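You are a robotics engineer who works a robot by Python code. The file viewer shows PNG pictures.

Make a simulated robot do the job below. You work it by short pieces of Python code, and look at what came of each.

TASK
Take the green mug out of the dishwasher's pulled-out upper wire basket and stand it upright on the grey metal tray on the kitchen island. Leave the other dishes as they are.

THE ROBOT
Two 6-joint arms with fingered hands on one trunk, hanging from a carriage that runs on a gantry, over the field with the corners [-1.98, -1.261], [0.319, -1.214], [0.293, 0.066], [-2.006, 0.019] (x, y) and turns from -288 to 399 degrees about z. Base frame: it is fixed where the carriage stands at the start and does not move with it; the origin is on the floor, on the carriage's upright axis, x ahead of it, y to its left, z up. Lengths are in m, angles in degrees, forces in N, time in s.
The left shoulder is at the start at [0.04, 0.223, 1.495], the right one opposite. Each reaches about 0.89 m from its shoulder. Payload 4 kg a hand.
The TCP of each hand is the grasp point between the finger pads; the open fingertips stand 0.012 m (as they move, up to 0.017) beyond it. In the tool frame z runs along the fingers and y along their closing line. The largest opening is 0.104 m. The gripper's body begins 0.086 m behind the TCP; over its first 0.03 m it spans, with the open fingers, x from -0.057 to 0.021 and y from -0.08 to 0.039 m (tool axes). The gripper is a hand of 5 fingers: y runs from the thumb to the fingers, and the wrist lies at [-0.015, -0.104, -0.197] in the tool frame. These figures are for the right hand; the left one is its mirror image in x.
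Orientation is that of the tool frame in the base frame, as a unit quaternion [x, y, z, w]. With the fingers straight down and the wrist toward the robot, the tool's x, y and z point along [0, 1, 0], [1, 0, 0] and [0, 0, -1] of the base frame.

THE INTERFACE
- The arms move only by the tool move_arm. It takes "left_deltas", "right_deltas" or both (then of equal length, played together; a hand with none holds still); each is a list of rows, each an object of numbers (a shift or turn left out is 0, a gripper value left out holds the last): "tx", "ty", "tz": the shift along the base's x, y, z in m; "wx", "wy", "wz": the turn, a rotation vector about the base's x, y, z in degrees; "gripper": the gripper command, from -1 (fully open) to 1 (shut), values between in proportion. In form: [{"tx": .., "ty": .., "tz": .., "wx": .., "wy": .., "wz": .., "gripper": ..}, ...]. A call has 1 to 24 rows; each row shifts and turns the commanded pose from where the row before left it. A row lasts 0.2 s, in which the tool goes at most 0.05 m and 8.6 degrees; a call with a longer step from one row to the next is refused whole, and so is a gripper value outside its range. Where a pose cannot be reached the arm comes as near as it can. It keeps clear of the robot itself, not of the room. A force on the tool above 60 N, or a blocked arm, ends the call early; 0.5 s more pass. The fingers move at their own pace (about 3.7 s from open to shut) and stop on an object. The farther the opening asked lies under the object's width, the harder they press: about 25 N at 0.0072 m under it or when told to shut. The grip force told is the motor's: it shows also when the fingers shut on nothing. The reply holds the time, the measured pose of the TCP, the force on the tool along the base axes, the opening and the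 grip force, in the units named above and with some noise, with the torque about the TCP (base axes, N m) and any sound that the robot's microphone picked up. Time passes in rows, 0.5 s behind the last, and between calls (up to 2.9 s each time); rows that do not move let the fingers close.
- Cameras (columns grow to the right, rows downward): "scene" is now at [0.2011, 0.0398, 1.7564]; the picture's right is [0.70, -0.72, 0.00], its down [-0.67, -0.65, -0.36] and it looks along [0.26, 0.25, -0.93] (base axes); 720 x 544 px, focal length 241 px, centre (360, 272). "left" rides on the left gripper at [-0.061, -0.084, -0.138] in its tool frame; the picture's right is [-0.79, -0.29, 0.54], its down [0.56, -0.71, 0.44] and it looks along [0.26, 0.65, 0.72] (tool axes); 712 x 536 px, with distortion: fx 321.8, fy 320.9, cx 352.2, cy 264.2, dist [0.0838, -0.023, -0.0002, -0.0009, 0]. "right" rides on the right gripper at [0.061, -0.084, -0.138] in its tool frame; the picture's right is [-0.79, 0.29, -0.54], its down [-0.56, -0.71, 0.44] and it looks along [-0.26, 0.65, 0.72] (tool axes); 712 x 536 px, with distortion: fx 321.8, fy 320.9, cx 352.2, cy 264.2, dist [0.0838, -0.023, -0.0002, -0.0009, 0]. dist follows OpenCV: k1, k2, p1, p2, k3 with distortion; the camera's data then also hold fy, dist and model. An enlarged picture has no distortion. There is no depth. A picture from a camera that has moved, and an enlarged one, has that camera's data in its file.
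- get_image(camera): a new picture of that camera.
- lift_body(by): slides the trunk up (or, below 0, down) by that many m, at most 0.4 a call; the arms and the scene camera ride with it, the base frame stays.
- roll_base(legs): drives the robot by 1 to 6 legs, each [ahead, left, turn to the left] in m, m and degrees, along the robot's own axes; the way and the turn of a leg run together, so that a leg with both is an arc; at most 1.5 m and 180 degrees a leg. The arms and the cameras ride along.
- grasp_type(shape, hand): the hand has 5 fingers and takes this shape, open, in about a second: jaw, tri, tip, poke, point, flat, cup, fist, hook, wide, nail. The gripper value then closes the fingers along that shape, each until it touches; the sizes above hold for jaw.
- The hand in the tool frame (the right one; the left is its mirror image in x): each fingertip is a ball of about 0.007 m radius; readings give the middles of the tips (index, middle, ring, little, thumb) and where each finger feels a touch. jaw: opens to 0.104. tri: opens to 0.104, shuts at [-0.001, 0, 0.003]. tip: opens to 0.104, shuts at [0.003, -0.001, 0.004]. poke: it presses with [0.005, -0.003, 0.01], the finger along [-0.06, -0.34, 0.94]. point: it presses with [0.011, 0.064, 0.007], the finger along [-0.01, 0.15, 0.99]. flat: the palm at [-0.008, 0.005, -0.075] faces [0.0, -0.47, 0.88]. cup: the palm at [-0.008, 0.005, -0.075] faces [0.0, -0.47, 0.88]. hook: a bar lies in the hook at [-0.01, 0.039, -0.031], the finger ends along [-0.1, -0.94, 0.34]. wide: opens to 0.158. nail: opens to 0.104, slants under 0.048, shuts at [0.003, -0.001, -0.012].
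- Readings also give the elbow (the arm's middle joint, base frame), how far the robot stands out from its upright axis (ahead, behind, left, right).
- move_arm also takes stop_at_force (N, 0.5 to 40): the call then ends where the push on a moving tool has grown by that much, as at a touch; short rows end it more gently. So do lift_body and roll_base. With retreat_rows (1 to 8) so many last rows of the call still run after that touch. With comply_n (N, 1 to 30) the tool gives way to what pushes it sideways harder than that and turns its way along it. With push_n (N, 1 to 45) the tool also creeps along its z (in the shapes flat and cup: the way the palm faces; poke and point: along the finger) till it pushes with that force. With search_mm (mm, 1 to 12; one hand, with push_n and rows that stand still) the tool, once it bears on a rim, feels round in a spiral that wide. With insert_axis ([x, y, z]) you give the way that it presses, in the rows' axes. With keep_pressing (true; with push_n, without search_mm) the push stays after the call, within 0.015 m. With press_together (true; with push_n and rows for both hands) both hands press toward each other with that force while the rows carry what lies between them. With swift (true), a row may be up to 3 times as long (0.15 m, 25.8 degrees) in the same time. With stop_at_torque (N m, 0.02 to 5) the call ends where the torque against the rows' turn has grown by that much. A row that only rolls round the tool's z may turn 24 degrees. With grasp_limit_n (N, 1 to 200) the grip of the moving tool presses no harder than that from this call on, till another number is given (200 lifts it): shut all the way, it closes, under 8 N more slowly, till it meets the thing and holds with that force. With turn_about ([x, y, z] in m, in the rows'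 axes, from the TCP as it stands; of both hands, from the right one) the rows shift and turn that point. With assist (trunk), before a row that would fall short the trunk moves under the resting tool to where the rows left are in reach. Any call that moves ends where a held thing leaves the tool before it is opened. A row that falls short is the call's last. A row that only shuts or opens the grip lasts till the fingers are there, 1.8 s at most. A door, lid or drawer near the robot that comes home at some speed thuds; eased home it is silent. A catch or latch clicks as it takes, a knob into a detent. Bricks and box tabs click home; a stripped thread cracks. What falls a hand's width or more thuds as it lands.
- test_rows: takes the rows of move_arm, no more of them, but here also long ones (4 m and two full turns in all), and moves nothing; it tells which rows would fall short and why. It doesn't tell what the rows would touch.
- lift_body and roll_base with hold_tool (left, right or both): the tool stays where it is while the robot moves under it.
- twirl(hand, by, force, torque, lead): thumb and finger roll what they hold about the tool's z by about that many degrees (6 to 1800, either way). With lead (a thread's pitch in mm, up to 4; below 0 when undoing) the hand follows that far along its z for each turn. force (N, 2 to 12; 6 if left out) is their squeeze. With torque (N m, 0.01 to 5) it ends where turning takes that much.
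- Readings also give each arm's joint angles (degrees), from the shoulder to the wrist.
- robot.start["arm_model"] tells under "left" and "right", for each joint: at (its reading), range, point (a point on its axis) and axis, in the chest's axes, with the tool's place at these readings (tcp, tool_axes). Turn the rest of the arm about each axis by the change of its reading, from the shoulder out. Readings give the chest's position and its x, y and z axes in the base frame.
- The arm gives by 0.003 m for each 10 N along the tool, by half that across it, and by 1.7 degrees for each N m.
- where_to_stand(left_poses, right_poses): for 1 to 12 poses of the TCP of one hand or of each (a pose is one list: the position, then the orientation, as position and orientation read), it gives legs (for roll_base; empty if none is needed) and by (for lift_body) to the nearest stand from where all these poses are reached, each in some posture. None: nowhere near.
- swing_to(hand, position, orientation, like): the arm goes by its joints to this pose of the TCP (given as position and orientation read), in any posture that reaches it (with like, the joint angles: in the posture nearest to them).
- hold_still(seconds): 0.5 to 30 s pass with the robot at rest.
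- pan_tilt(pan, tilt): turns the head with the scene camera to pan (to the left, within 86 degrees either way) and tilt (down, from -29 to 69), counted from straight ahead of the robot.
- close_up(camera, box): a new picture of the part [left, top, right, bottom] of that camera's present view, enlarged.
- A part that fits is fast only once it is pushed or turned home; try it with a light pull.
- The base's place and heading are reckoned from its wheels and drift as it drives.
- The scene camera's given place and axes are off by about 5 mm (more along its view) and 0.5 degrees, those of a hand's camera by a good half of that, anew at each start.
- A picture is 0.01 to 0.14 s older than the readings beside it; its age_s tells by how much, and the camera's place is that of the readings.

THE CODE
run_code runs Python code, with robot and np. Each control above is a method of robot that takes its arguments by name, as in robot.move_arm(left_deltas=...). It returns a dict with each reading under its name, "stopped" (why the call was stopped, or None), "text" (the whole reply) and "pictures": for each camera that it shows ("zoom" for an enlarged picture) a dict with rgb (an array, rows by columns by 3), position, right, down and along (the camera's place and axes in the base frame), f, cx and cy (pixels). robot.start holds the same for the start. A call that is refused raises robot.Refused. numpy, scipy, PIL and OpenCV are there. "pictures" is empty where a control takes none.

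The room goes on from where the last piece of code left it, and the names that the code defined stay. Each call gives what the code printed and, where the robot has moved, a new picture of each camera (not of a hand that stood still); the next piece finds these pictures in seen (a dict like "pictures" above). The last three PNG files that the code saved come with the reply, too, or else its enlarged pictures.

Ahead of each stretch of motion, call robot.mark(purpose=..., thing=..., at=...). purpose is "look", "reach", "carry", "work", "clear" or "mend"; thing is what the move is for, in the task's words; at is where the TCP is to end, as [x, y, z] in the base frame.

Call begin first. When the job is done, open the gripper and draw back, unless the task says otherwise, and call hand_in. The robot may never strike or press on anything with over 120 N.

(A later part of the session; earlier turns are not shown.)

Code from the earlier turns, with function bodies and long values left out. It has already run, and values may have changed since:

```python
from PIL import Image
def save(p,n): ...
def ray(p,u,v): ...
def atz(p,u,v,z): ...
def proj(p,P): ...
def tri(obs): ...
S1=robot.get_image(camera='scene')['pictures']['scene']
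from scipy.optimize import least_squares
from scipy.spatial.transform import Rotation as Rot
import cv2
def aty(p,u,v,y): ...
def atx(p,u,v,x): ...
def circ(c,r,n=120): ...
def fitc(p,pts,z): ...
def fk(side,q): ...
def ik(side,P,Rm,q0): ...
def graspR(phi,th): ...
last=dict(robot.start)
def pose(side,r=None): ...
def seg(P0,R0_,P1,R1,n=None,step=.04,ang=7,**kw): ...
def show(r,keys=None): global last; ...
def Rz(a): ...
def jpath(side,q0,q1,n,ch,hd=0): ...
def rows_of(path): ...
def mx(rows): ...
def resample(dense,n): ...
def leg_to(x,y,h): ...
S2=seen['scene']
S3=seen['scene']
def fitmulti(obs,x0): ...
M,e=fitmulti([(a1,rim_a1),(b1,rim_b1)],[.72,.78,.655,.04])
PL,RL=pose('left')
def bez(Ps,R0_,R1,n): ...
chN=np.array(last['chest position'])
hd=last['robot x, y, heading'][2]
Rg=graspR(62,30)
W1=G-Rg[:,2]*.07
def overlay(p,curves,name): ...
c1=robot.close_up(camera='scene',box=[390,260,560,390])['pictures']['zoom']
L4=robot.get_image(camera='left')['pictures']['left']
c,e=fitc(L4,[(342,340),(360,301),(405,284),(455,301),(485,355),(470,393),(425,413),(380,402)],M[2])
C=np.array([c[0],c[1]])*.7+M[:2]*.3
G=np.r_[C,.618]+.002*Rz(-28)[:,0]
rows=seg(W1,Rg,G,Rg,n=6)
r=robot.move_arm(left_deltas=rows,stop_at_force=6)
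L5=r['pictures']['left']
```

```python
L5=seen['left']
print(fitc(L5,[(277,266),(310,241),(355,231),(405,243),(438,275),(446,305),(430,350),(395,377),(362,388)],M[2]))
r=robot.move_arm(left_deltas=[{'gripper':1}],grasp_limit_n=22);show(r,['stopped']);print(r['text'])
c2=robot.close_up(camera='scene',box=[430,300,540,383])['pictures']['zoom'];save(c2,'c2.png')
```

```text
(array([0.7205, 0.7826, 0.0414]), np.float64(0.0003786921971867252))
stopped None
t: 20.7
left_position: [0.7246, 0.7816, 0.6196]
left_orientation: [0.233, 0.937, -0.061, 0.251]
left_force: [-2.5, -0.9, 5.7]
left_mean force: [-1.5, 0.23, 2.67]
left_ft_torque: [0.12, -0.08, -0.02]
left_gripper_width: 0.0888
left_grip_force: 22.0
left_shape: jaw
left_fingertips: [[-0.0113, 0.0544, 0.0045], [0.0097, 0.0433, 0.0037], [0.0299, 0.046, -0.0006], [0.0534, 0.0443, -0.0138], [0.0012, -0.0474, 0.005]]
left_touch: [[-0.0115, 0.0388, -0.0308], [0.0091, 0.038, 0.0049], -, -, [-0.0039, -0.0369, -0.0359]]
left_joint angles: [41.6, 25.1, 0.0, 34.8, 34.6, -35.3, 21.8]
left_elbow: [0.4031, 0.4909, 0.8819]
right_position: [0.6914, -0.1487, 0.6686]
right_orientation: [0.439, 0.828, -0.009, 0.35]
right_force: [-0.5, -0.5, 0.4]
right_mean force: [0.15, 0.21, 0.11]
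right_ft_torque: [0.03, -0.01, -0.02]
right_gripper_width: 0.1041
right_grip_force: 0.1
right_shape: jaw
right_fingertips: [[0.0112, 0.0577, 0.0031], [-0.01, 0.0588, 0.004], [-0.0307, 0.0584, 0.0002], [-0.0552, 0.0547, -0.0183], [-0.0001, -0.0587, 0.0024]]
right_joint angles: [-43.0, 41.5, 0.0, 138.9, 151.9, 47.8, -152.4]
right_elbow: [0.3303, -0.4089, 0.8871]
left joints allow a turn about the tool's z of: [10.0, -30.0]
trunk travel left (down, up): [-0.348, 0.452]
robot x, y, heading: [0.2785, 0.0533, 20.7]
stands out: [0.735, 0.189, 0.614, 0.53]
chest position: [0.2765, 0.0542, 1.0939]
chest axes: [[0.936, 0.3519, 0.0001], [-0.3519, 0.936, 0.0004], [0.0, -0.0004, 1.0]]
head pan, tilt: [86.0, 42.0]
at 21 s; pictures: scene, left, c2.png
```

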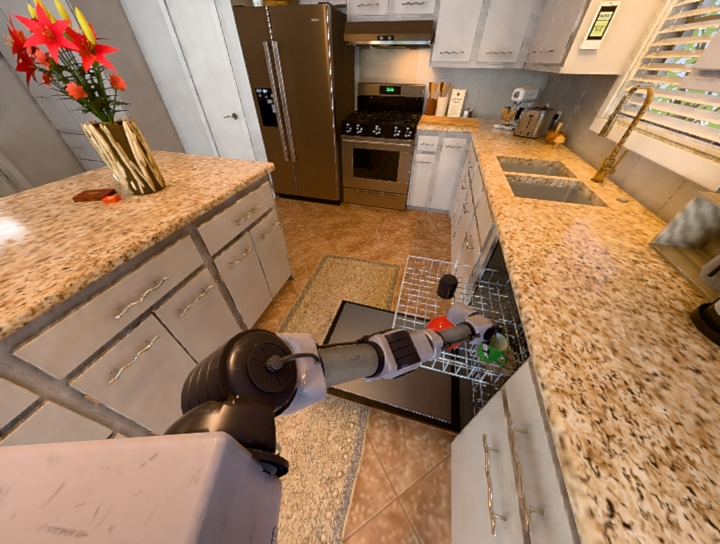

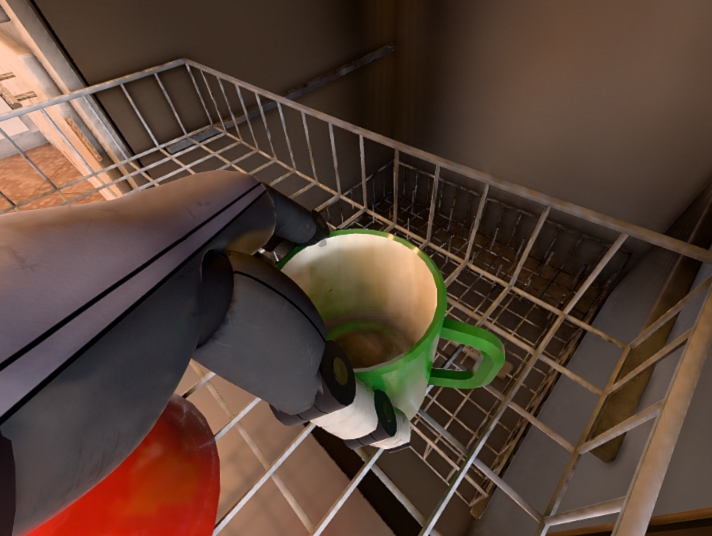

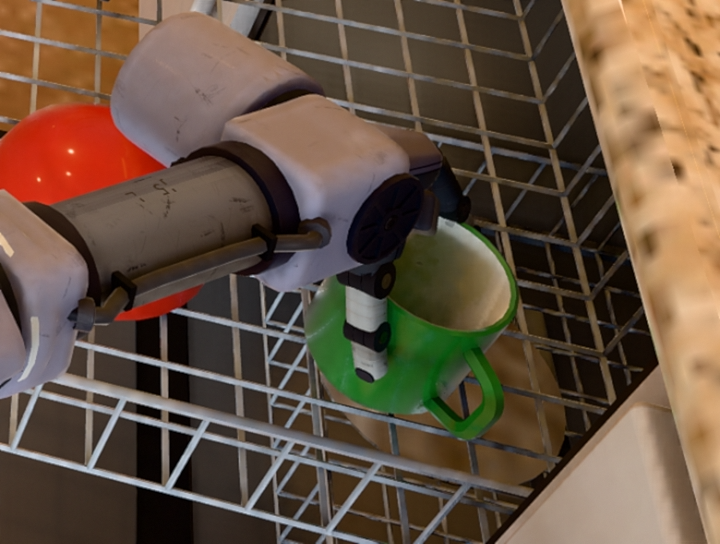

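```python
L6=seen['left']
robot.mark(purpose='carry',thing='green mug',at=[.55,.78,.76])
r=robot.move_arm(left_deltas=[{'tz':.006},{'tz':.009},{'tz':.012,'tx':-.002},{'tz':.013,'tx':-.005}]);show(r);print(r['left_touch'],r['left_fingertips'])
c3=robot.close_up(camera='scene',box=[430,290,540,373])['pictures']['zoom'];save(c3,'c3.png')
```

```text
stopped None
left_position [0.7148, 0.7814, 0.6569]
left_orientation [0.233, 0.938, -0.063, 0.248]
left_force [-0.1, 0.6, -3.2]
left_ft_torque [0.02, 0.04, -0.02]
left_gripper_width 0.0864
left_grip_force 21.4
left_joint angles [35.4, 27.4, 0.0, 50.5, 31.3, -44.0, 30.7]
left_elbow [0.3697, 0.4953, 0.8612]
right_position [0.6911, -0.1494, 0.6688]
right_elbow [0.3303, -0.4089, 0.8871]
robot x, y, heading [0.2785, 0.0534, 20.7]
chest position [0.2763, 0.0537, 1.0938]
stands out [0.718, 0.189, 0.616, 0.531]
[[-0.011, 0.0375, -0.0198], [0.0087, 0.0353, 0.005], None, None, [-0.0016, -0.0348, -0.0183]] [[-0.0101, 0.0446, 0.0058], [0.0093, 0.0399, 0.0032], [0.0303, 0.0419, -0.0006], [0.0519, 0.0418, -0.0119], [0.0007, -0.0441, 0.006]]
at 22 s; pictures: scene, left, c3.png
```

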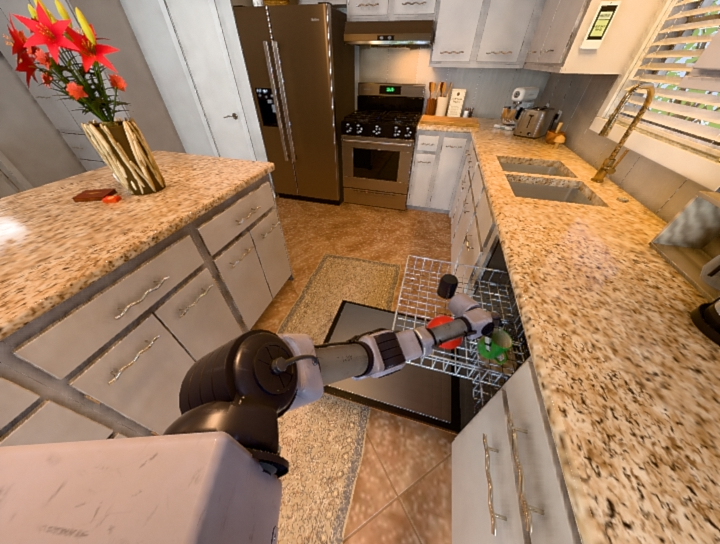

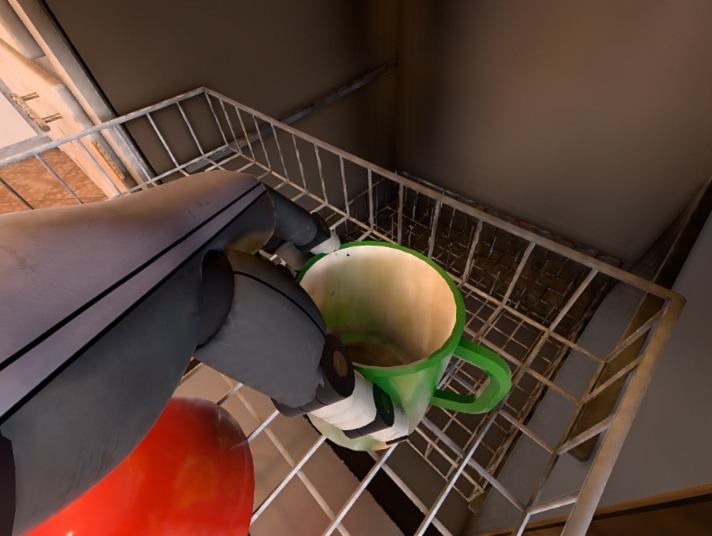

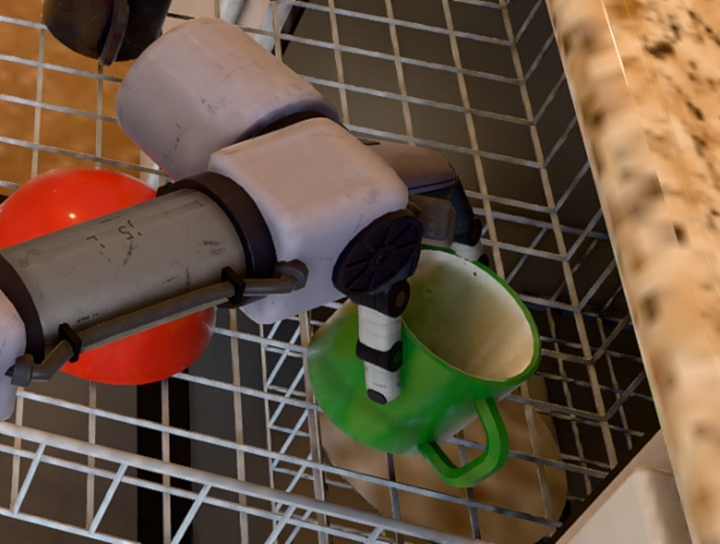

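```python
L7=seen['left']
d1=robot.close_up(camera='left',box=[250,215,560,455])['pictures']['zoom'];save(d1,'d1.png')
r=robot.hold_still(seconds=1.0);show(r,['t','left_position','left_mean force','left_force','left_gripper_width','left_grip_force','left_touch','left_fingertips'])
d2=robot.close_up(camera='left',box=[250,215,560,455])['pictures']['zoom'];save(d2,'d2.png')
d3=robot.close_up(camera='scene',box=[455,315,535,375])['pictures']['zoom'];save(d3,'d3.png')
```

```text
t 23.0
left_position [0.7153, 0.7812, 0.6569]
left_mean force [-0.09, 0.04, -2.76]
left_force [0.2, 1.2, -2.1]
left_gripper_width 0.0856
left_grip_force 21.7
left_touch [[-0.0108, 0.0374, -0.0191], [0.0095, 0.0344, 0.0049], None, None, [-0.0008, -0.0386, 0.0063]]
left_fingertips [[-0.0101, 0.0446, 0.0058], [0.0093, 0.0399, 0.0032], [0.0294, 0.0408, -0.0005], [0.0506, 0.0402, -0.0117], [0.0007, -0.0441, 0.006]]
at 23 s; pictures: scene, d1.png, d2.png, d3.png
```

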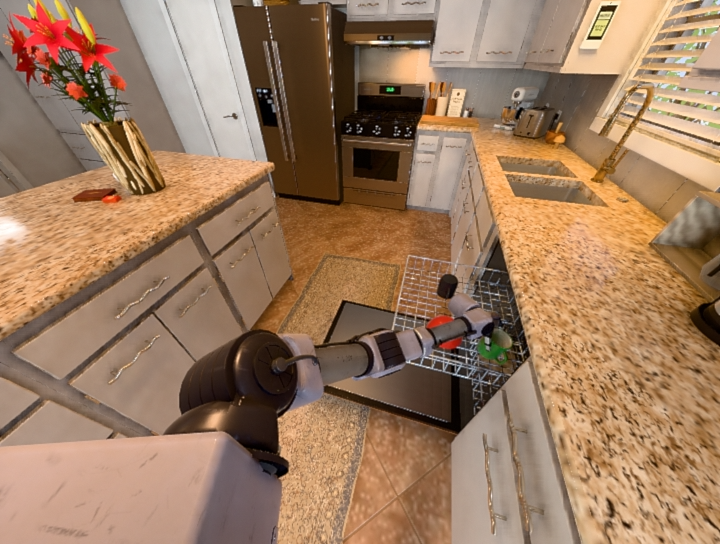

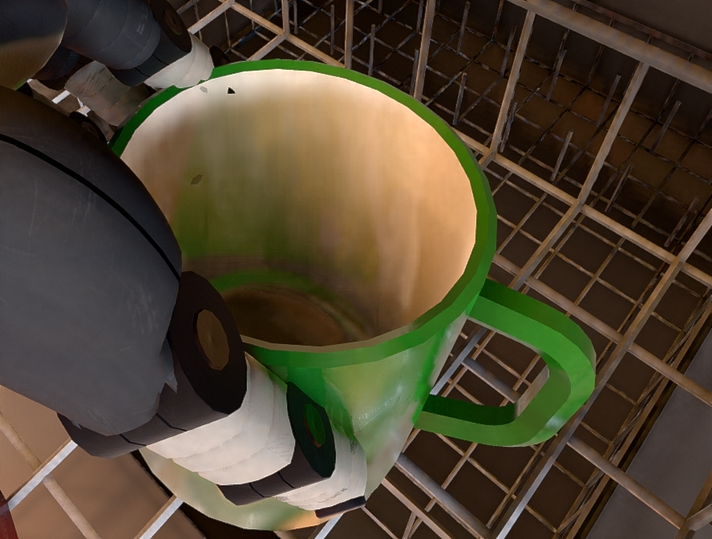

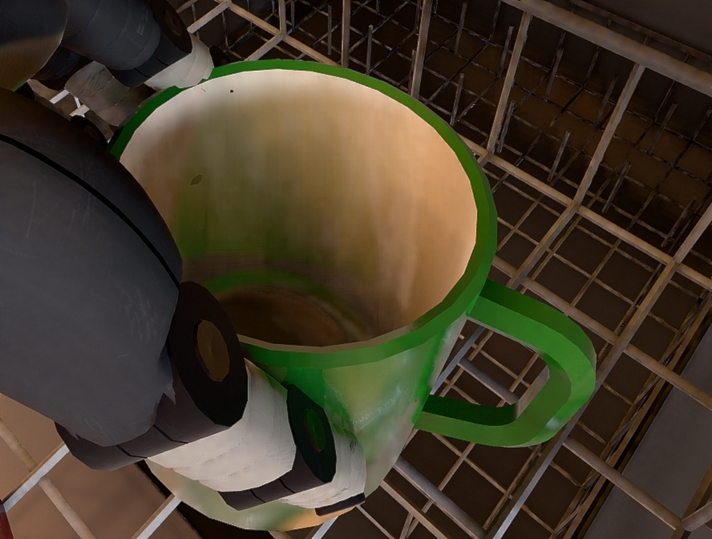

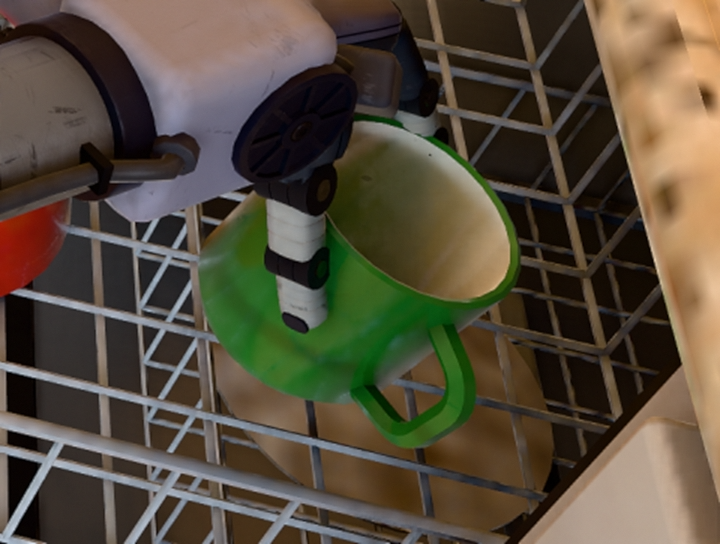

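```python
RM=.0412;HM=.080
def axis_of(w): 
    a=np.array([w[3],w[4],1.]);return a/np.linalg.norm(a)
def cres(p,pts,c,a,rad,off=0):
    out=[]
    for q in pts:
        o,d=ray(p,*q);o=o+off;X=o+d*((c-o)@a)/(d@a);out.append(np.linalg.norm(X-c)-rad)
    return np.array(out)
def sres(p,pts,c,a,rad,off=0):
    out=[]
    for q in pts:
        o,d=ray(p,*q);n_=np.cross(d,a);out.append(abs((o+off-c)@n_)/np.linalg.norm(n_)-rad)
    return np.array(out)
def circ3(c,a,r,n=60):
    u=np.cross(a,[1,0,0]);u/=np.linalg.norm(u);v=np.cross(a,u);t=np.linspace(0,2*np.pi,n)[:,None];return c+r*(np.cos(t)*u+np.sin(t)*v)
rim_d2=[(110,143),(150,97),(215,68),(280,58),(350,68),(420,100),(470,147),(497,215),(488,275),(450,325),(400,353),(330,368),(260,360)]
rim_d3=[(358,114),(430,140),(485,185),(515,235),(520,275),(490,306),(440,309),(385,285),(335,238)]
def f(w):
    a=axis_of(w);c=w[:3]
    return np.r_[cres(d2,rim_d2,c,a,RM),sres(d2,[(440,375),(400,455)],c,a,RM),.5*cres(d3,rim_d3,c,a,RM,w[5:8]),.1*(w[5:8]-[.001,.011,0])]
s=least_squares(f,[.72,.78,.68,0,0,0,.01,0]);a=axis_of(s.x);c=s.x[:3];print(s.x,np.abs(s.fun).max(),'tilt',np.degrees(np.arccos(a[2])),'az',np.degrees(np.arctan2(a[1],a[0])))
print('bottom res',cres(d2,[(170,490),(215,520),(270,530)],c-a*HM,a,RM))
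PL,RL=pose('left');mug_c=RL.T@(c-PL);mug_a=RL.T@a;print(mug_c,mug_a,'bottom',c-a*HM)
overlay(d2,[circ3(c,a,RM),circ3(c-a*HM,a,RM)],'o1.png');overlay(d3,[circ3(c-s.x[5:8],a,RM),circ3(c-a*HM-s.x[5:8],a,RM)],'o2.png')
```

```text
[ 0.7268  0.7776  0.6798  0.175  -0.0144 -0.0017  0.009   0.0056] 0.0009150691528240981 tilt 9.956788533578306 az -4.70120952224783
bottom res [-0.0006 -0.0002 -0.0006]
[-0.0217  0.0021 -0.014 ] [-0.6278  0.0627 -0.7759] bottom [0.713  0.7788 0.601 ]
at 23 s; pictures: o1.png, o2.png
```

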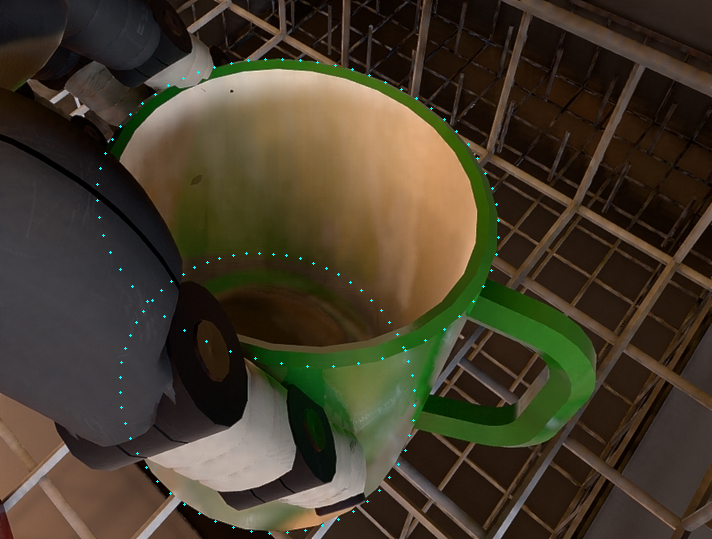

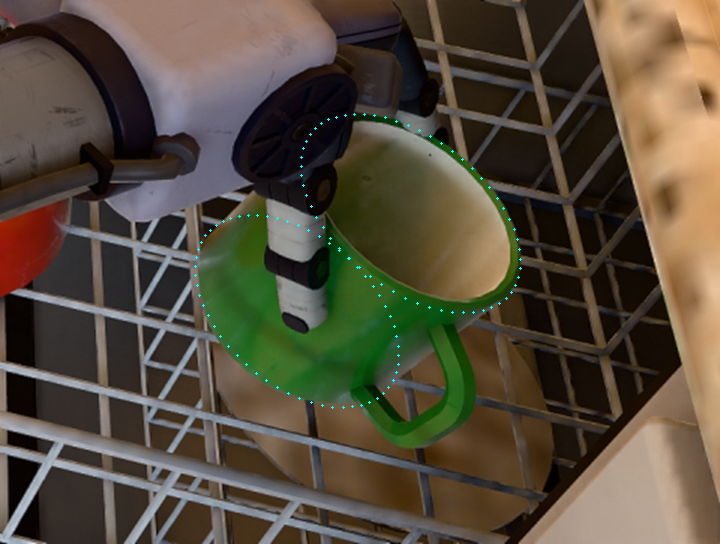

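```python
def level(R):
    a=R@mug_a;w=np.cross(a,[0,0,1]);return Rot.from_rotvec(w/np.linalg.norm(w)*np.arccos(a[2])).as_matrix()@R
Rc=level(RL);Wc=np.array([.55,.78,.765])
path=bez([PL,[.70,.781,.75],Wc],RL,Rc,10);rows=rows_of(path);print(mx(rows))
t=robot.test_rows(left_deltas=rows)['text'];print(t)
print('lamp',atx(S2,105,98,-.95),'vase',atz(S2,185,255,.92),tri([(S2,120,150),(S3,43,18)]),tri([(S2,174,192),(S3,118,82),(S1,111,218)]),tri([(S2,145,203),(S3,76,91),(S1,74,237)]))
if t.startswith('every'):
    robot.mark(purpose='carry',thing='green mug',at=[.55,.78,1.165])
    r=robot.move_arm(left_deltas=rows);show(r);print(r.get('left_touch'))
    if not r['stopped'] and r['left_gripper_width']>.075:
        e1=robot.get_image(camera='left')['pictures']['left'];save(e1,'e1.png')
        r=robot.lift_body(by=.4);show(r);print(r.get('left_touch'))
```

```text
(np.float64(0.021452538302605694), np.float64(0.995678853357827))
every row is in reach
left fingertips at the last pose, as now bent (base frame): [[0.581, 0.814, 0.769], [0.564, 0.818, 0.758], [0.549, 0.828, 0.749], [0.527, 0.839, 0.745], [0.532, 0.74, 0.757]]
lamp [-0.95    1.0572  1.658 ] vase [-0.8973  0.9678  0.92  ] (array([-0.9272,  0.9897,  1.4805]), [0.0051, 0.0051]) (array([-0.738 ,  0.9873,  1.3176]), [0.0044, 0.0046, 0.0025]) (array([-0.8127,  0.8891,  1.2985]), [0.0041, 0.0037, 0.0027])
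stopped None
left_position [0.5514, 0.7773, 0.7642]
left_orientation [0.237, 0.911, -0.049, 0.332]
left_force [0.0, -0.3, -3.6]
left_ft_torque [0.01, 0.01, 0.02]
left_gripper_width 0.082
left_grip_force 21.8
left_joint angles [-20.2, 72.0, 0.0, 95.3, 46.9, -18.5, 77.8]
left_elbow [0.1128, 0.581, 0.9855]
right_position [0.6913, -0.1496, 0.6688]
right_elbow [0.3303, -0.4089, 0.8871]
robot x, y, heading [0.2785, 0.0533, 20.7]
chest position [0.2765, 0.0536, 1.0938]
stands out [0.563, 0.189, 0.673, 0.531]
[[-0.0097, 0.0399, 0.0062], [0.0085, 0.0353, 0.005], None, None, [-0.0004, -0.0394, 0.0052]]
stopped None
left_position [0.5508, 0.7781, 1.1646]
left_orientation [0.237, 0.911, -0.049, 0.332]
left_force [-0.5, 0.4, -2.9]
left_ft_torque [0.04, 0.0, 0.02]
left_gripper_width 0.0792
left_grip_force 22.0
left_joint angles [-20.5, 72.3, 0.0, 95.3, 46.7, -18.2, 78.2]
left_elbow [0.1099, 0.5802, 1.3839]
right_position [0.6921, -0.149, 1.0697]
right_elbow [0.329, -0.4108, 1.285]
robot x, y, heading [0.2785, 0.0533, 20.7]
chest position [0.2767, 0.0531, 1.4952]
stands out [0.561, 0.189, 0.674, 0.531]
[[-0.0103, 0.0387, 0.0058], [0.0091, 0.0344, 0.0062], None, None, [0.0001, -0.0394, 0.0055]]
at 31 s; pictures: scene, right, left, e1.png
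```

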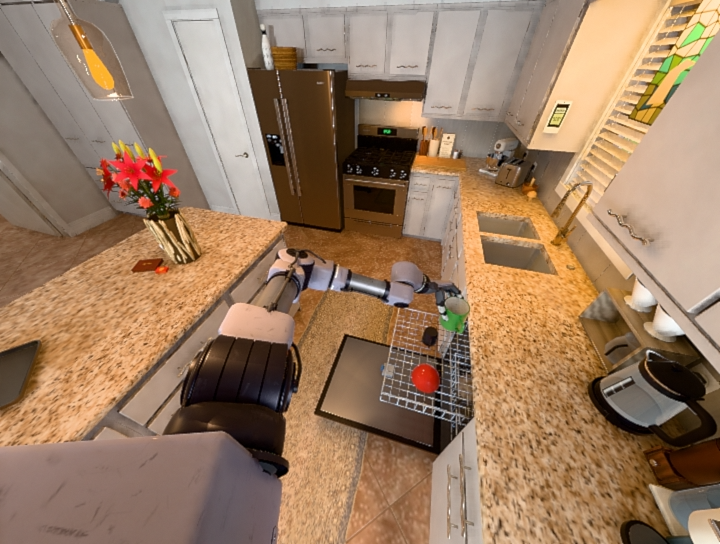

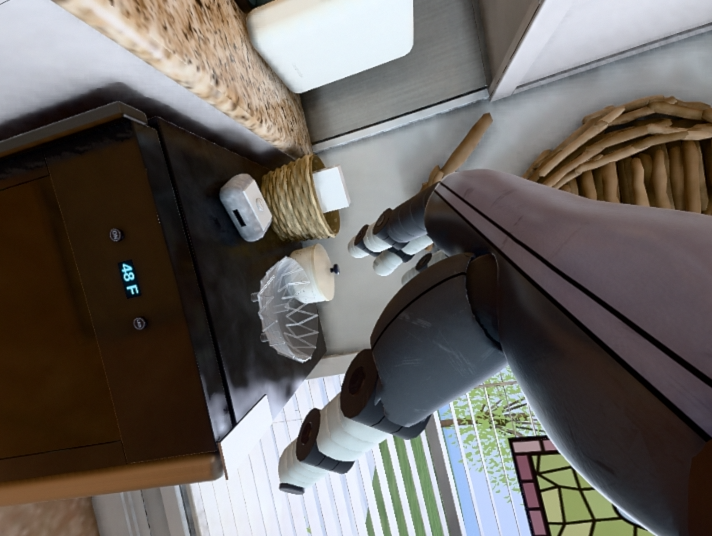

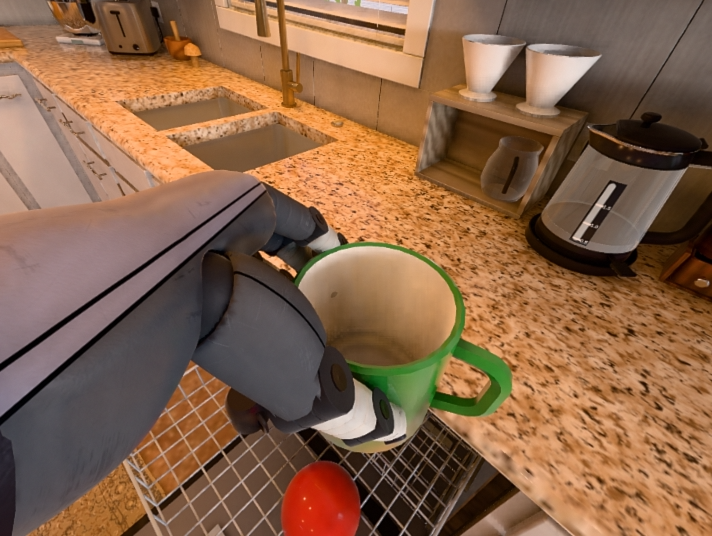

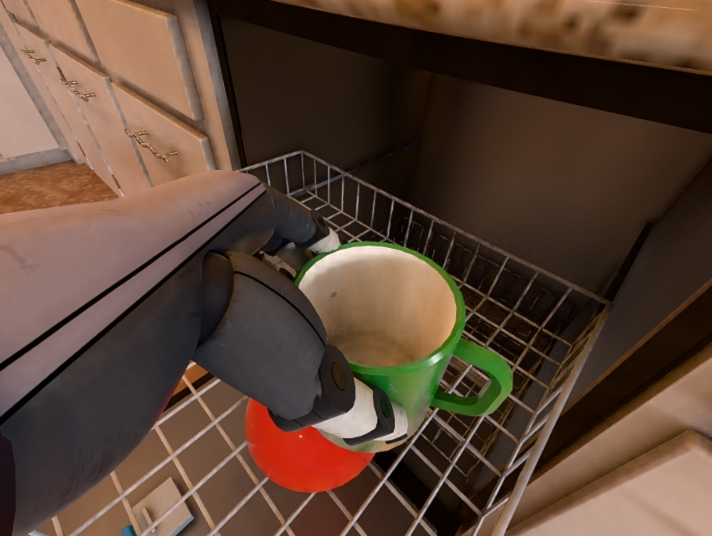

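```python
def leg_between(a,b):
    d=(Rz(-a[2])@[b[0]-a[0],b[1]-a[1],0])[:2];t=np.radians(b[2]-a[2])
    M_=np.array([[np.sin(t),-(1-np.cos(t))],[1-np.cos(t),np.sin(t)]])/t if abs(t)>1e-4 else np.eye(2)
    return [*map(float,np.linalg.solve(M_,d)),float(b[2]-a[2])]
def sim(a,lg,n=20):
    x=np.array(a,float);out=[]
    for i in range(n):
        x[:2]+=(Rz(x[2]+lg[2]/n/2)@[lg[0]/n,lg[1]/n,0])[:2];x[2]+=lg[2]/n;out.append(x.copy())
    return np.array(out)
f1=robot.close_up(camera='scene',box=[365,300,505,425])['pictures']['zoom'];save(f1,'f1.png')
B0=last['robot x, y, heading'];B1=[.0,-.06,100]
lg=leg_between(B0,B1);tr=sim(B0,lg);print(lg,'max y',tr[:,1].max())
print([ (x[:2]+(Rz(x[2])@[.512,.581,0])[:2]).round(2) for x in tr[3::4]])
robot.mark(purpose='carry',thing='green mug',at=[-.98,.14,1.0])
r=robot.roll_base(legs=[lg]);show(r);print(r.get('left_touch'))
```

```text
[-0.2562040504984378, 0.20170260659600966, 79.3] max y 0.06412359715149563
[array([0.28, 0.84]), array([0.  , 0.82]), array([-0.26,  0.72]), array([-0.49,  0.56]), array([-0.66,  0.34])]
stopped None
left_position [-0.66, 0.3449, 1.1647]
left_orientation [-0.398, 0.853, 0.175, 0.288]
left_force [-0.2, -0.2, -3.0]
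left_ft_torque [-0.04, 0.03, 0.0]
left_gripper_width 0.0752
left_grip_force 21.9
left_joint angles [-20.6, 72.3, 0.0, 95.3, 46.7, -18.2, 78.3]
left_elbow [-0.5476, -0.1214, 1.385]
right_position [0.279, 0.3098, 1.0688]
right_elbow [0.4625, -0.0948, 1.284]
robot x, y, heading [0.0051, -0.0619, 99.8]
chest position [0.0015, -0.0594, 1.4945]
stands out [0.561, 0.189, 0.674, 0.531]
[[-0.0091, 0.0383, 0.0053], [0.0093, 0.0352, 0.0048], None, None, [0.0, -0.0386, 0.0052]]
at 36 s; pictures: scene, right, left, f1.png
```

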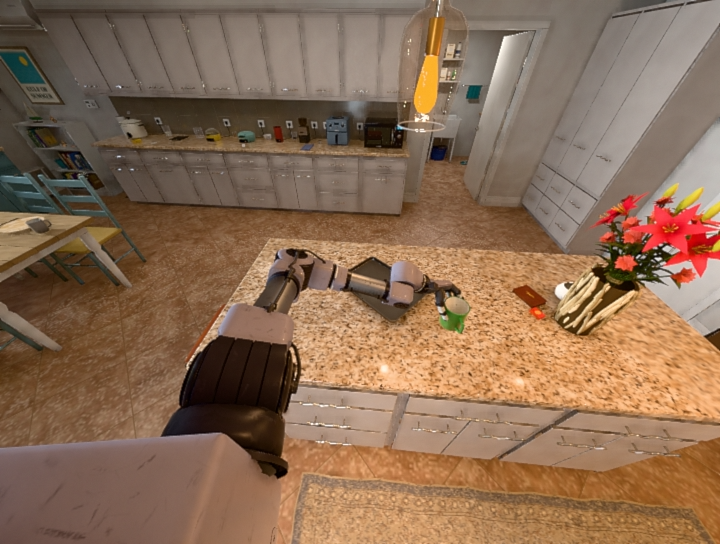

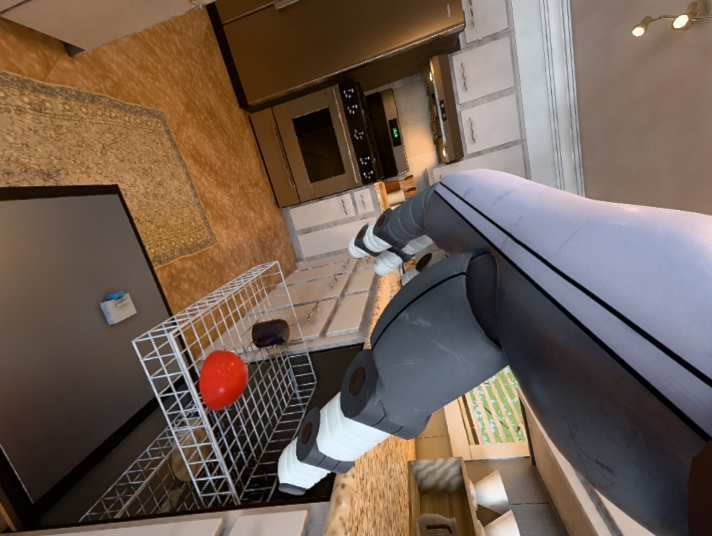

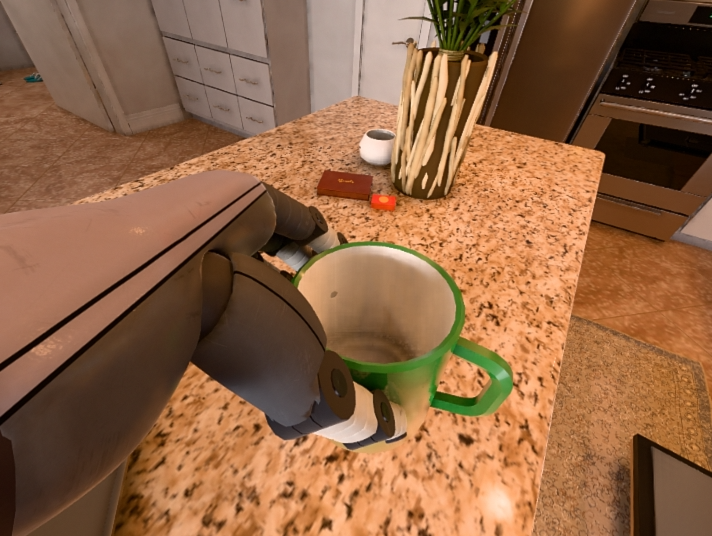

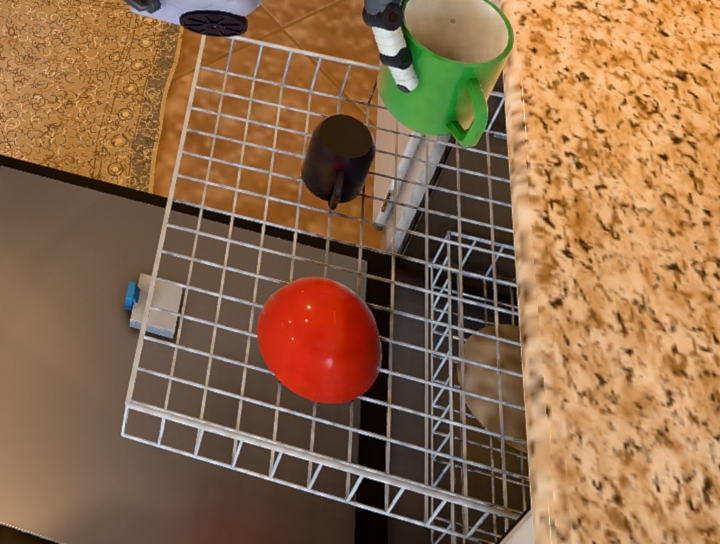

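```python
S4=seen['scene'];L8=seen['left']
g1=robot.close_up(camera='scene',box=[310,240,450,340])['pictures']['zoom'];save(g1,'g1.png')
g2=robot.close_up(camera='scene',box=[150,220,400,410])['pictures']['zoom'];save(g2,'g2.png')
print('red box',tri([(S4,537,313),(L8,383,200),(S2,162,269),(S3,110,197)]))
print('corner',tri([(L8,604,152),(S2,287,223),(S3,274,163),(S1,241,235)]))
print(last['left_fingertips'])
```

```text
red box (array([-0.8763,  0.81  ,  0.9418]), [0.0134, 0.0077, 0.0057, 0.0071])
corner (array([-0.5161,  1.475 ,  0.9153]), [0.0076, 0.0041, 0.0042, 0.0039])
[[-0.0096, 0.0439, 0.0052], [0.01, 0.0386, 0.0052], [0.0291, 0.0362, 0.0], [0.0508, 0.0362, -0.012], [0.0007, -0.0438, 0.0037]]
at 36 s; pictures: g1.png, g2.png
```

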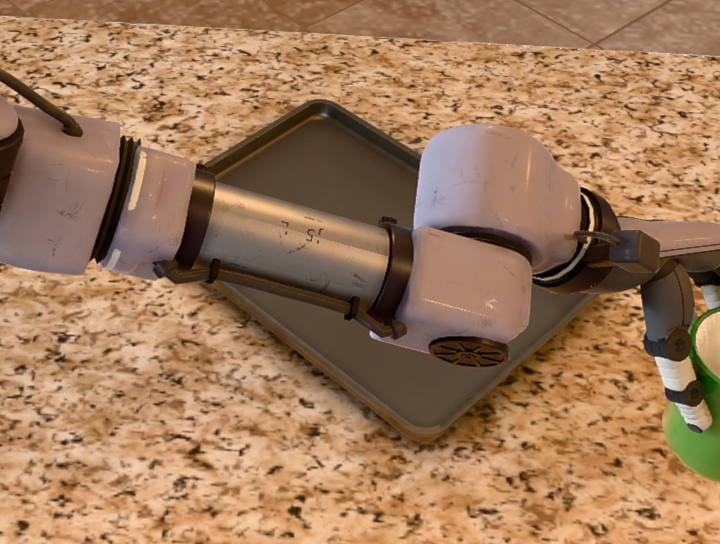

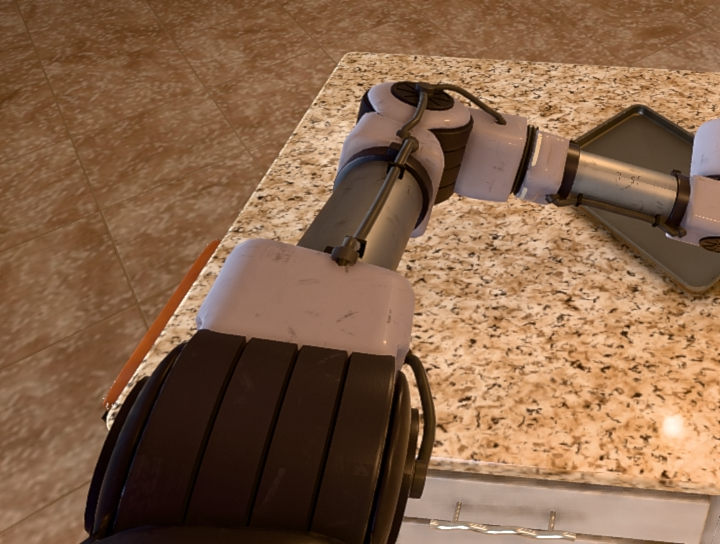

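```python
ca,cb=atz(g1,320,99,.945),atz(g1,425,438,.945);TC=(ca+cb)/2;print(ca,cb,TC)
print('island edge',atz(S4,350,386,.92),atz(S4,650,412,.92))
PL,RL=pose('left');hd=last['robot x, y, heading'][2];chN=np.array(last['chest position'])
rel=Rz(-hd)@(PL-chN);Rrel=Rz(-hd)@RL;print(rel)
for h in(112,116,120):
    b=TC[:2]-(Rz(h)@rel)[:2];print(h,b)
    q=np.array(last['left_joint angles'])
    for z in(1.1,1.04,.98):
        q,e=ik('left',np.r_[rel[:2],z-chN[2]],Rrel,q);print('  ',z,q.round(0),round(e,4))
```

```text
[-1.1834  0.0489  0.945 ] [-0.7418  0.1641  0.945 ] [-0.9626  0.1065  0.945 ]
island edge [-0.4705  0.0168  0.92  ] [-0.4874  1.0061  0.92  ]
[ 0.511   0.583  -0.3298]
112 [-0.2306 -0.1489]
   1.1 [-10.  57.   0.  88.  54. -24.  55.] 0.0
   1.04 [ -4.  49.   0.  79.  60. -24.  39.] 0.0
   0.98 [  3.  42.   0.  66.  71. -23.  18.] 0.0
116 [-0.2146 -0.0972]
   1.1 [-10.  57.   0.  88.  54. -24.  55.] 0.0
   1.04 [ -4.  49.   0.  79.  60. -24.  39.] 0.0
   0.98 [  3.  42.   0.  66.  71. -23.  18.] 0.0
120 [-0.2022 -0.0445]
   1.1 [-10.  57.   0.  88.  54. -24.  55.] 0.0
   1.04 [ -4.  49.   0.  79.  60. -24.  39.] 0.0
   0.98 [  3.  42.   0.  66.  71. -23.  18.] 0.0
at 36 s; pictures: none, as the robot has not moved
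```

```python
robot.mark(purpose='carry',thing='green mug',at=[float(TC[0]),float(TC[1]),.98])
r=robot.roll_base(legs=[leg_between(last['robot x, y, heading'],[-.198,-.047,120])]);show(r);print(r.get('left_touch'))
h1=robot.close_up(camera='left',box=[250,215,560,455])['pictures']['zoom']
h2=robot.close_up(camera='scene',box=[370,255,530,375])['pictures']['zoom'];save(h2,'h2.png')
h3=robot.close_up(camera='scene',box=[415,280,495,340])['pictures']['zoom'];save(h3,'h3.png')
PL,RL=pose('left');c=PL+RL@mug_c;a=RL@mug_a
overlay(h1,[circ3(c,a,RM),circ3(c-a*HM,a,RM)],'o1.png');print(c,a)
```

```text
stopped None
left_position [-0.9618, 0.1056, 1.1642]
left_orientation [-0.541, 0.771, 0.221, 0.252]
left_force [-0.6, 0.1, -2.8]
left_ft_torque [-0.04, -0.02, -0.03]
left_gripper_width 0.0746
left_grip_force 21.6
left_joint angles [-20.6, 72.4, 0.0, 95.3, 46.7, -18.2, 78.3]
left_elbow [-0.6966, -0.291, 1.3848]
right_position [-0.0702, 0.3978, 1.0693]
right_elbow [0.2442, 0.0839, 1.2872]
robot x, y, heading [-0.202, -0.0457, 120.1]
chest position [-0.202, -0.0455, 1.4945]
stands out [0.561, 0.189, 0.674, 0.531]
[[-0.0103, 0.0391, 0.0049], [0.0097, 0.0346, 0.0057], None, None, [0.0007, -0.0385, 0.005]]
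[-0.9597  0.1133  1.1888] [ 0.005  -0.0023  1.    ]
at 38 s; pictures: scene, right, left, h2.png, h3.png, o1.png
```

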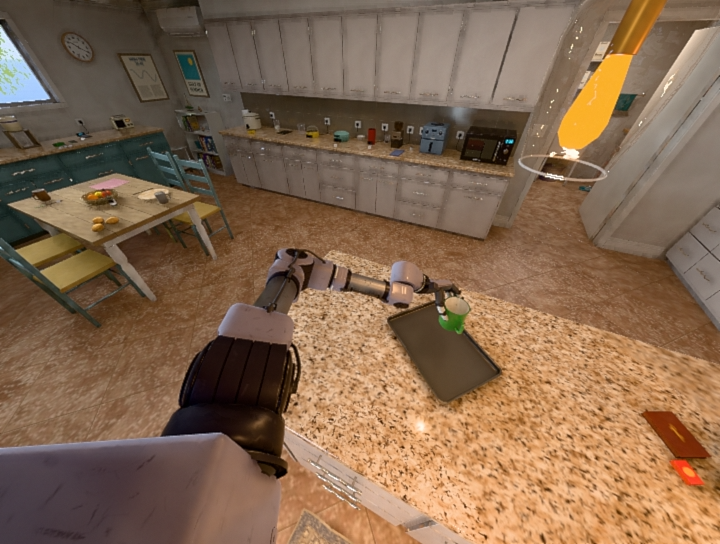

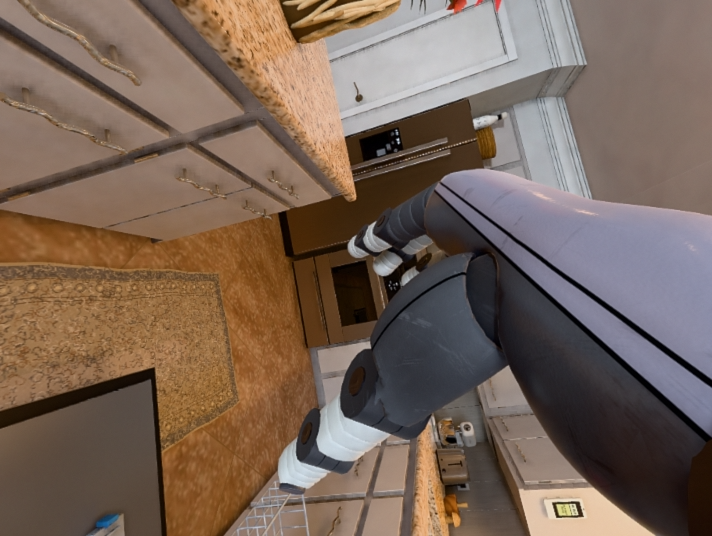

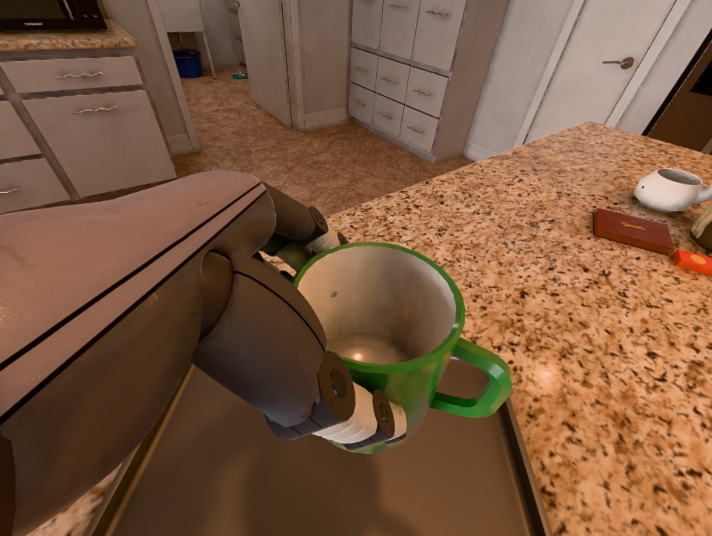

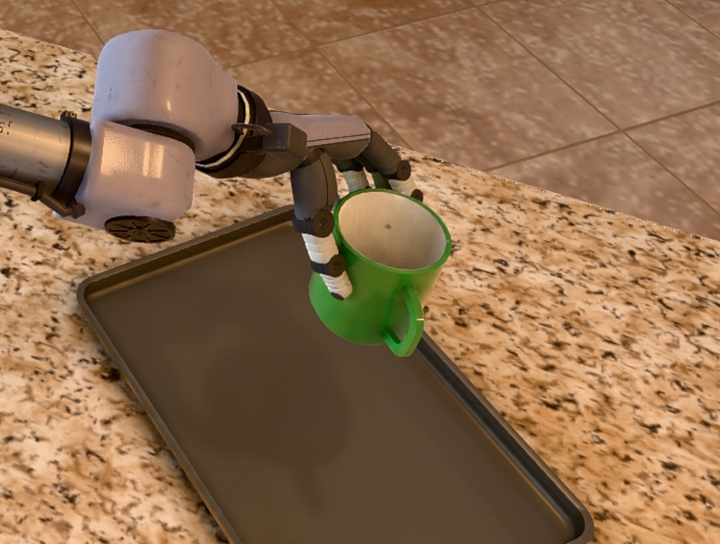

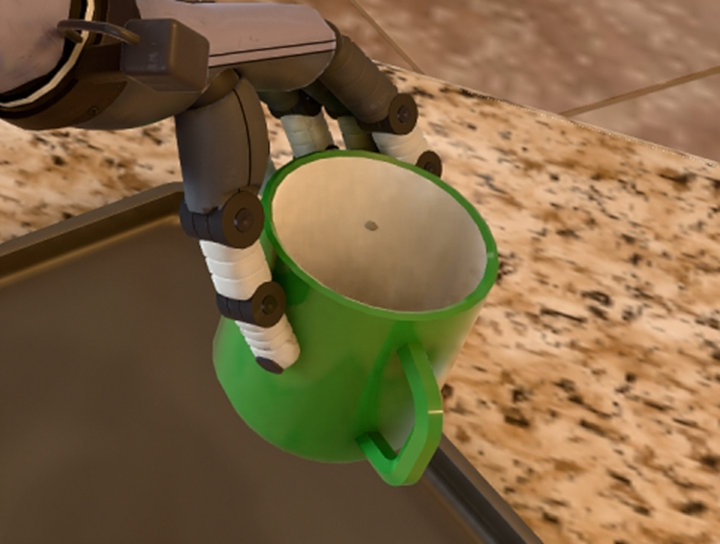

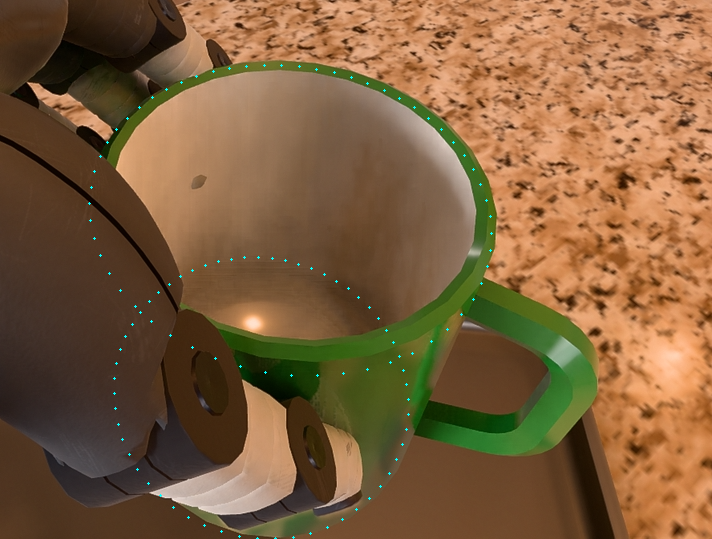

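```python
S5=seen['scene'];L9=seen['left']
rim_h1=[(106,150),(140,105),(200,72),(275,60),(345,68),(415,98),(465,142),(496,215),(486,270),(450,317),(395,348),(325,361),(255,355)]
rim_h3=[(261,205),(285,166),(335,150),(400,160),(455,192),(490,232),(498,268),(475,305),(420,321),(350,307),(290,265)]
def f(w):
    a=axis_of(w);c=w[:3]
    return np.r_[cres(h1,rim_h1,c,a,RM),sres(h1,[(436,385),(405,450)],c,a,RM),cres(h3,rim_h3,c,a,RM,w[5:8]),cres(h3,[(220,385),(255,432),(300,457),(340,462)],c-a*HM,a,RM,w[5:8]),.1*(w[5:8])]
s=least_squares(f,[*c,0,0,0,0,0]);a=axis_of(s.x);c=s.x[:3];print(s.x,np.abs(s.fun).max(),'tilt',np.degrees(np.arccos(a[2])),'az',np.degrees(np.arctan2(a[1],a[0])))
print('old',mug_c,mug_a,'new',RL.T@(c-PL),RL.T@a,'bottom',c-a*HM)
off=s.x[5:8]
for z in(.92,.935,.95,.965):
    A_,B_=atz(h2,440,345,z-off[2])+off,atz(h2,590,515,z-off[2])+off;u=(B_-A_)/np.linalg.norm(B_-A_)
    C_,D_=atz(h2,85,305,z-off[2])+off,atz(h2,228,540,z-off[2])+off;v=(D_-C_)/np.linalg.norm(D_-C_)
    print(z,[round(np.cross(u,atz(L9,*q,z)-A_)[2],4) for q in[(512,402),(550,533)]],[round(np.cross(v,atz(L9,*q,z)-C_)[2],4) for q in[(185,377),(86,533)]])
print('tray',[atz(S5,*q,.94)[:2]+off[:2] for q in[(388,319),(502,373),(445,402)]])
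```

```text
[-0.9603  0.1142  1.1909 -0.0397  0.0063 -0.0071 -0.0011  0.0037] 0.0017275887841645826 tilt 2.3020457098781058 az 171.0330528204859
old [-0.0217  0.0021 -0.014 ] [-0.6278  0.0627 -0.7759] new [-0.0234  0.0031 -0.0152] [-0.6207  0.1076 -0.7767] bottom [-0.9571  0.1137  1.111 ]
0.92 [np.float64(-0.0673), np.float64(-0.1875)] [np.float64(0.2012), np.float64(0.0571)]
0.935 [np.float64(-0.0641), np.float64(-0.1796)] [np.float64(0.2002), np.float64(0.0618)]
0.95 [np.float64(-0.0609), np.float64(-0.1717)] [np.float64(0.1992), np.float64(0.0664)]
0.965 [np.float64(-0.0577), np.float64(-0.1638)] [np.float64(0.1982), np.float64(0.071)]
tray [array([-0.9952, -0.1172]), array([-0.9517,  0.3372]), array([-0.763 ,  0.1729])]
at 38 s; pictures: none, as the robot has not moved
```

```python
mug_c=RL.T@(c-PL);mug_a=RL.T@a
Rp=level(RL);bot=Rp@(mug_c-mug_a*HM);Pp=np.array([-.965,.110,.955])-bot;print(Pp)
fr=np.cumsum([0,.09,.18,.22,.22,.16,.09,.04]);w=Rot.from_matrix(Rp@RL.T).as_rotvec()
rows=rows_of([(PL+(Pp-PL)*k,Rot.from_rotvec(w*k).as_matrix()@RL) for k in fr]);down=[{'tz':-.002} for _ in range(22)]
t=robot.test_rows(left_deltas=rows+[{'tz':-.045}])['text'];print(t,mx(rows))
if t.startswith('every'):
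    robot.mark(purpose='carry',thing='green mug',at=(Pp-[0,0,.03]).tolist())
    r=robot.move_arm(left_deltas=rows);show(r,['stopped','left_position','left_force','left_joint angles'])
    if not r['stopped'] and r['left_force'][2]<-1:
        r=robot.move_arm(left_deltas=down,stop_at_force=3);show(r);print(r['text'])
    i1=robot.close_up(camera='scene',box=[395,300,495,375])['pictures']['zoom'];save(i1,'i1.png')
    PL,RL=pose('left');print('bottom',PL+RL@(mug_c-mug_a*HM),RL@mug_a)
```

```text
[-0.9676  0.1016  1.0083]
every row is in reach
left fingertips at the last pose, as now bent (base frame): [[-1.006, 0.125, 0.97], [-1.008, 0.11, 0.958], [-1.012, 0.093, 0.95], [-1.02, 0.069, 0.945], [-0.927, 0.09, 0.955]] (np.float64(0.03433188787554464), np.float64(0.506450056173115))
stopped None
left_position [-0.9686, 0.1009, 1.0086]
left_force [-0.3, -1.2, -3.1]
left_joint angles [-1.6, 45.5, 0.0, 73.0, 64.7, -21.6, 27.6]
stopped stopped in row 13 (left hand): the force on the tool changed by as much as was asked; the commanded pose now lies on the row's line, as far along as the tool got
left_position [-0.9694, 0.1002, 0.9891]
left_orientation [-0.538, 0.774, 0.232, 0.239]
left_force [0.1, -0.4, -1.2]
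left_ft_torque [-0.07, -0.01, -0.02]
left_gripper_width 0.0724
left_grip_force 21.9
left_joint angles [1.4, 43.6, 0.0, 67.9, 70.3, -21.8, 19.0]
left_elbow [-0.6399, -0.2081, 1.2467]
right_position [-0.0706, 0.3978, 1.0693]
right_elbow [0.2442, 0.0839, 1.2872]
robot x, y, heading [-0.2021, -0.0457, 120.1]
chest position [-0.2022, -0.0455, 1.4944]
stands out [0.56, 0.189, 0.681, 0.531]
t: 42.7
left_position: [-0.9694, 0.1002, 0.9891]
left_orientation: [-0.538, 0.774, 0.232, 0.239]
left_force: [0.1, -0.4, -1.2]
left_ft_torque: [-0.07, -0.01, -0.02]
left_gripper_width: 0.0724
left_grip_force: 21.9
left_shape: jaw
left_fingertips: [[-0.0088, 0.0423, 0.0047], [0.01, 0.0386, 0.0052], [0.0291, 0.0362, 0.0], [0.0508, 0.0362, -0.012], [-0.0002, -0.0444, 0.0044]]
left_touch: [[-0.0101, 0.0388, 0.0043], [0.0091, 0.0357, 0.0056], -, -, [-0.0013, -0.0396, 0.0042]]
left_joint angles: [1.4, 43.6, 0.0, 67.9, 70.3, -21.8, 19.0]
left_elbow: [-0.6399, -0.2081, 1.2467]
right_position: [-0.0706, 0.3978, 1.0693]
right_orientation: [-0.347, 0.87, 0.262, 0.232]
right_force: [-0.3, 0.2, 0.0]
right_ft_torque: [0.02, 0.0, -0.03]
right_gripper_width: 0.1041
right_grip_force: 0.0
right_shape: jaw
right_fingertips: [[0.0112, 0.0577, 0.0031], [-0.01, 0.0588, 0.004], [-0.0307, 0.0584, 0.0002], [-0.0552, 0.0547, -0.0183], [-0.0001, -0.0587, 0.0024]]
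right_joint angles: [-43.0, 41.6, 0.0, 139.0, 151.9, 47.9, -152.3]
right_elbow: [0.2442, 0.0839, 1.2872]
left joints allow a turn about the tool's z of: [0.0, 0.0]
trunk travel left (down, up): [-0.748, 0.052]
robot x, y, heading: [-0.2021, -0.0457, 120.1]
stands out: [0.56, 0.189, 0.681, 0.531]
chest position: [-0.2022, -0.0455, 1.4944]
chest axes: [[-0.5001, 0.866, -0.0001], [-0.866, -0.5001, 0.0], [-0.0001, 0.0, 1.0]]
head pan, tilt: [86.0, 42.0]
stopped in row 13 (left hand): the force on the tool changed by as much as was asked; the commanded pose now lies on the row's line, as far along as the tool got
bottom [-0.9666  0.1085  0.9358] [-0.0049  0.0031  1.    ]
at 43 s; pictures: scene, left, i1.png
```

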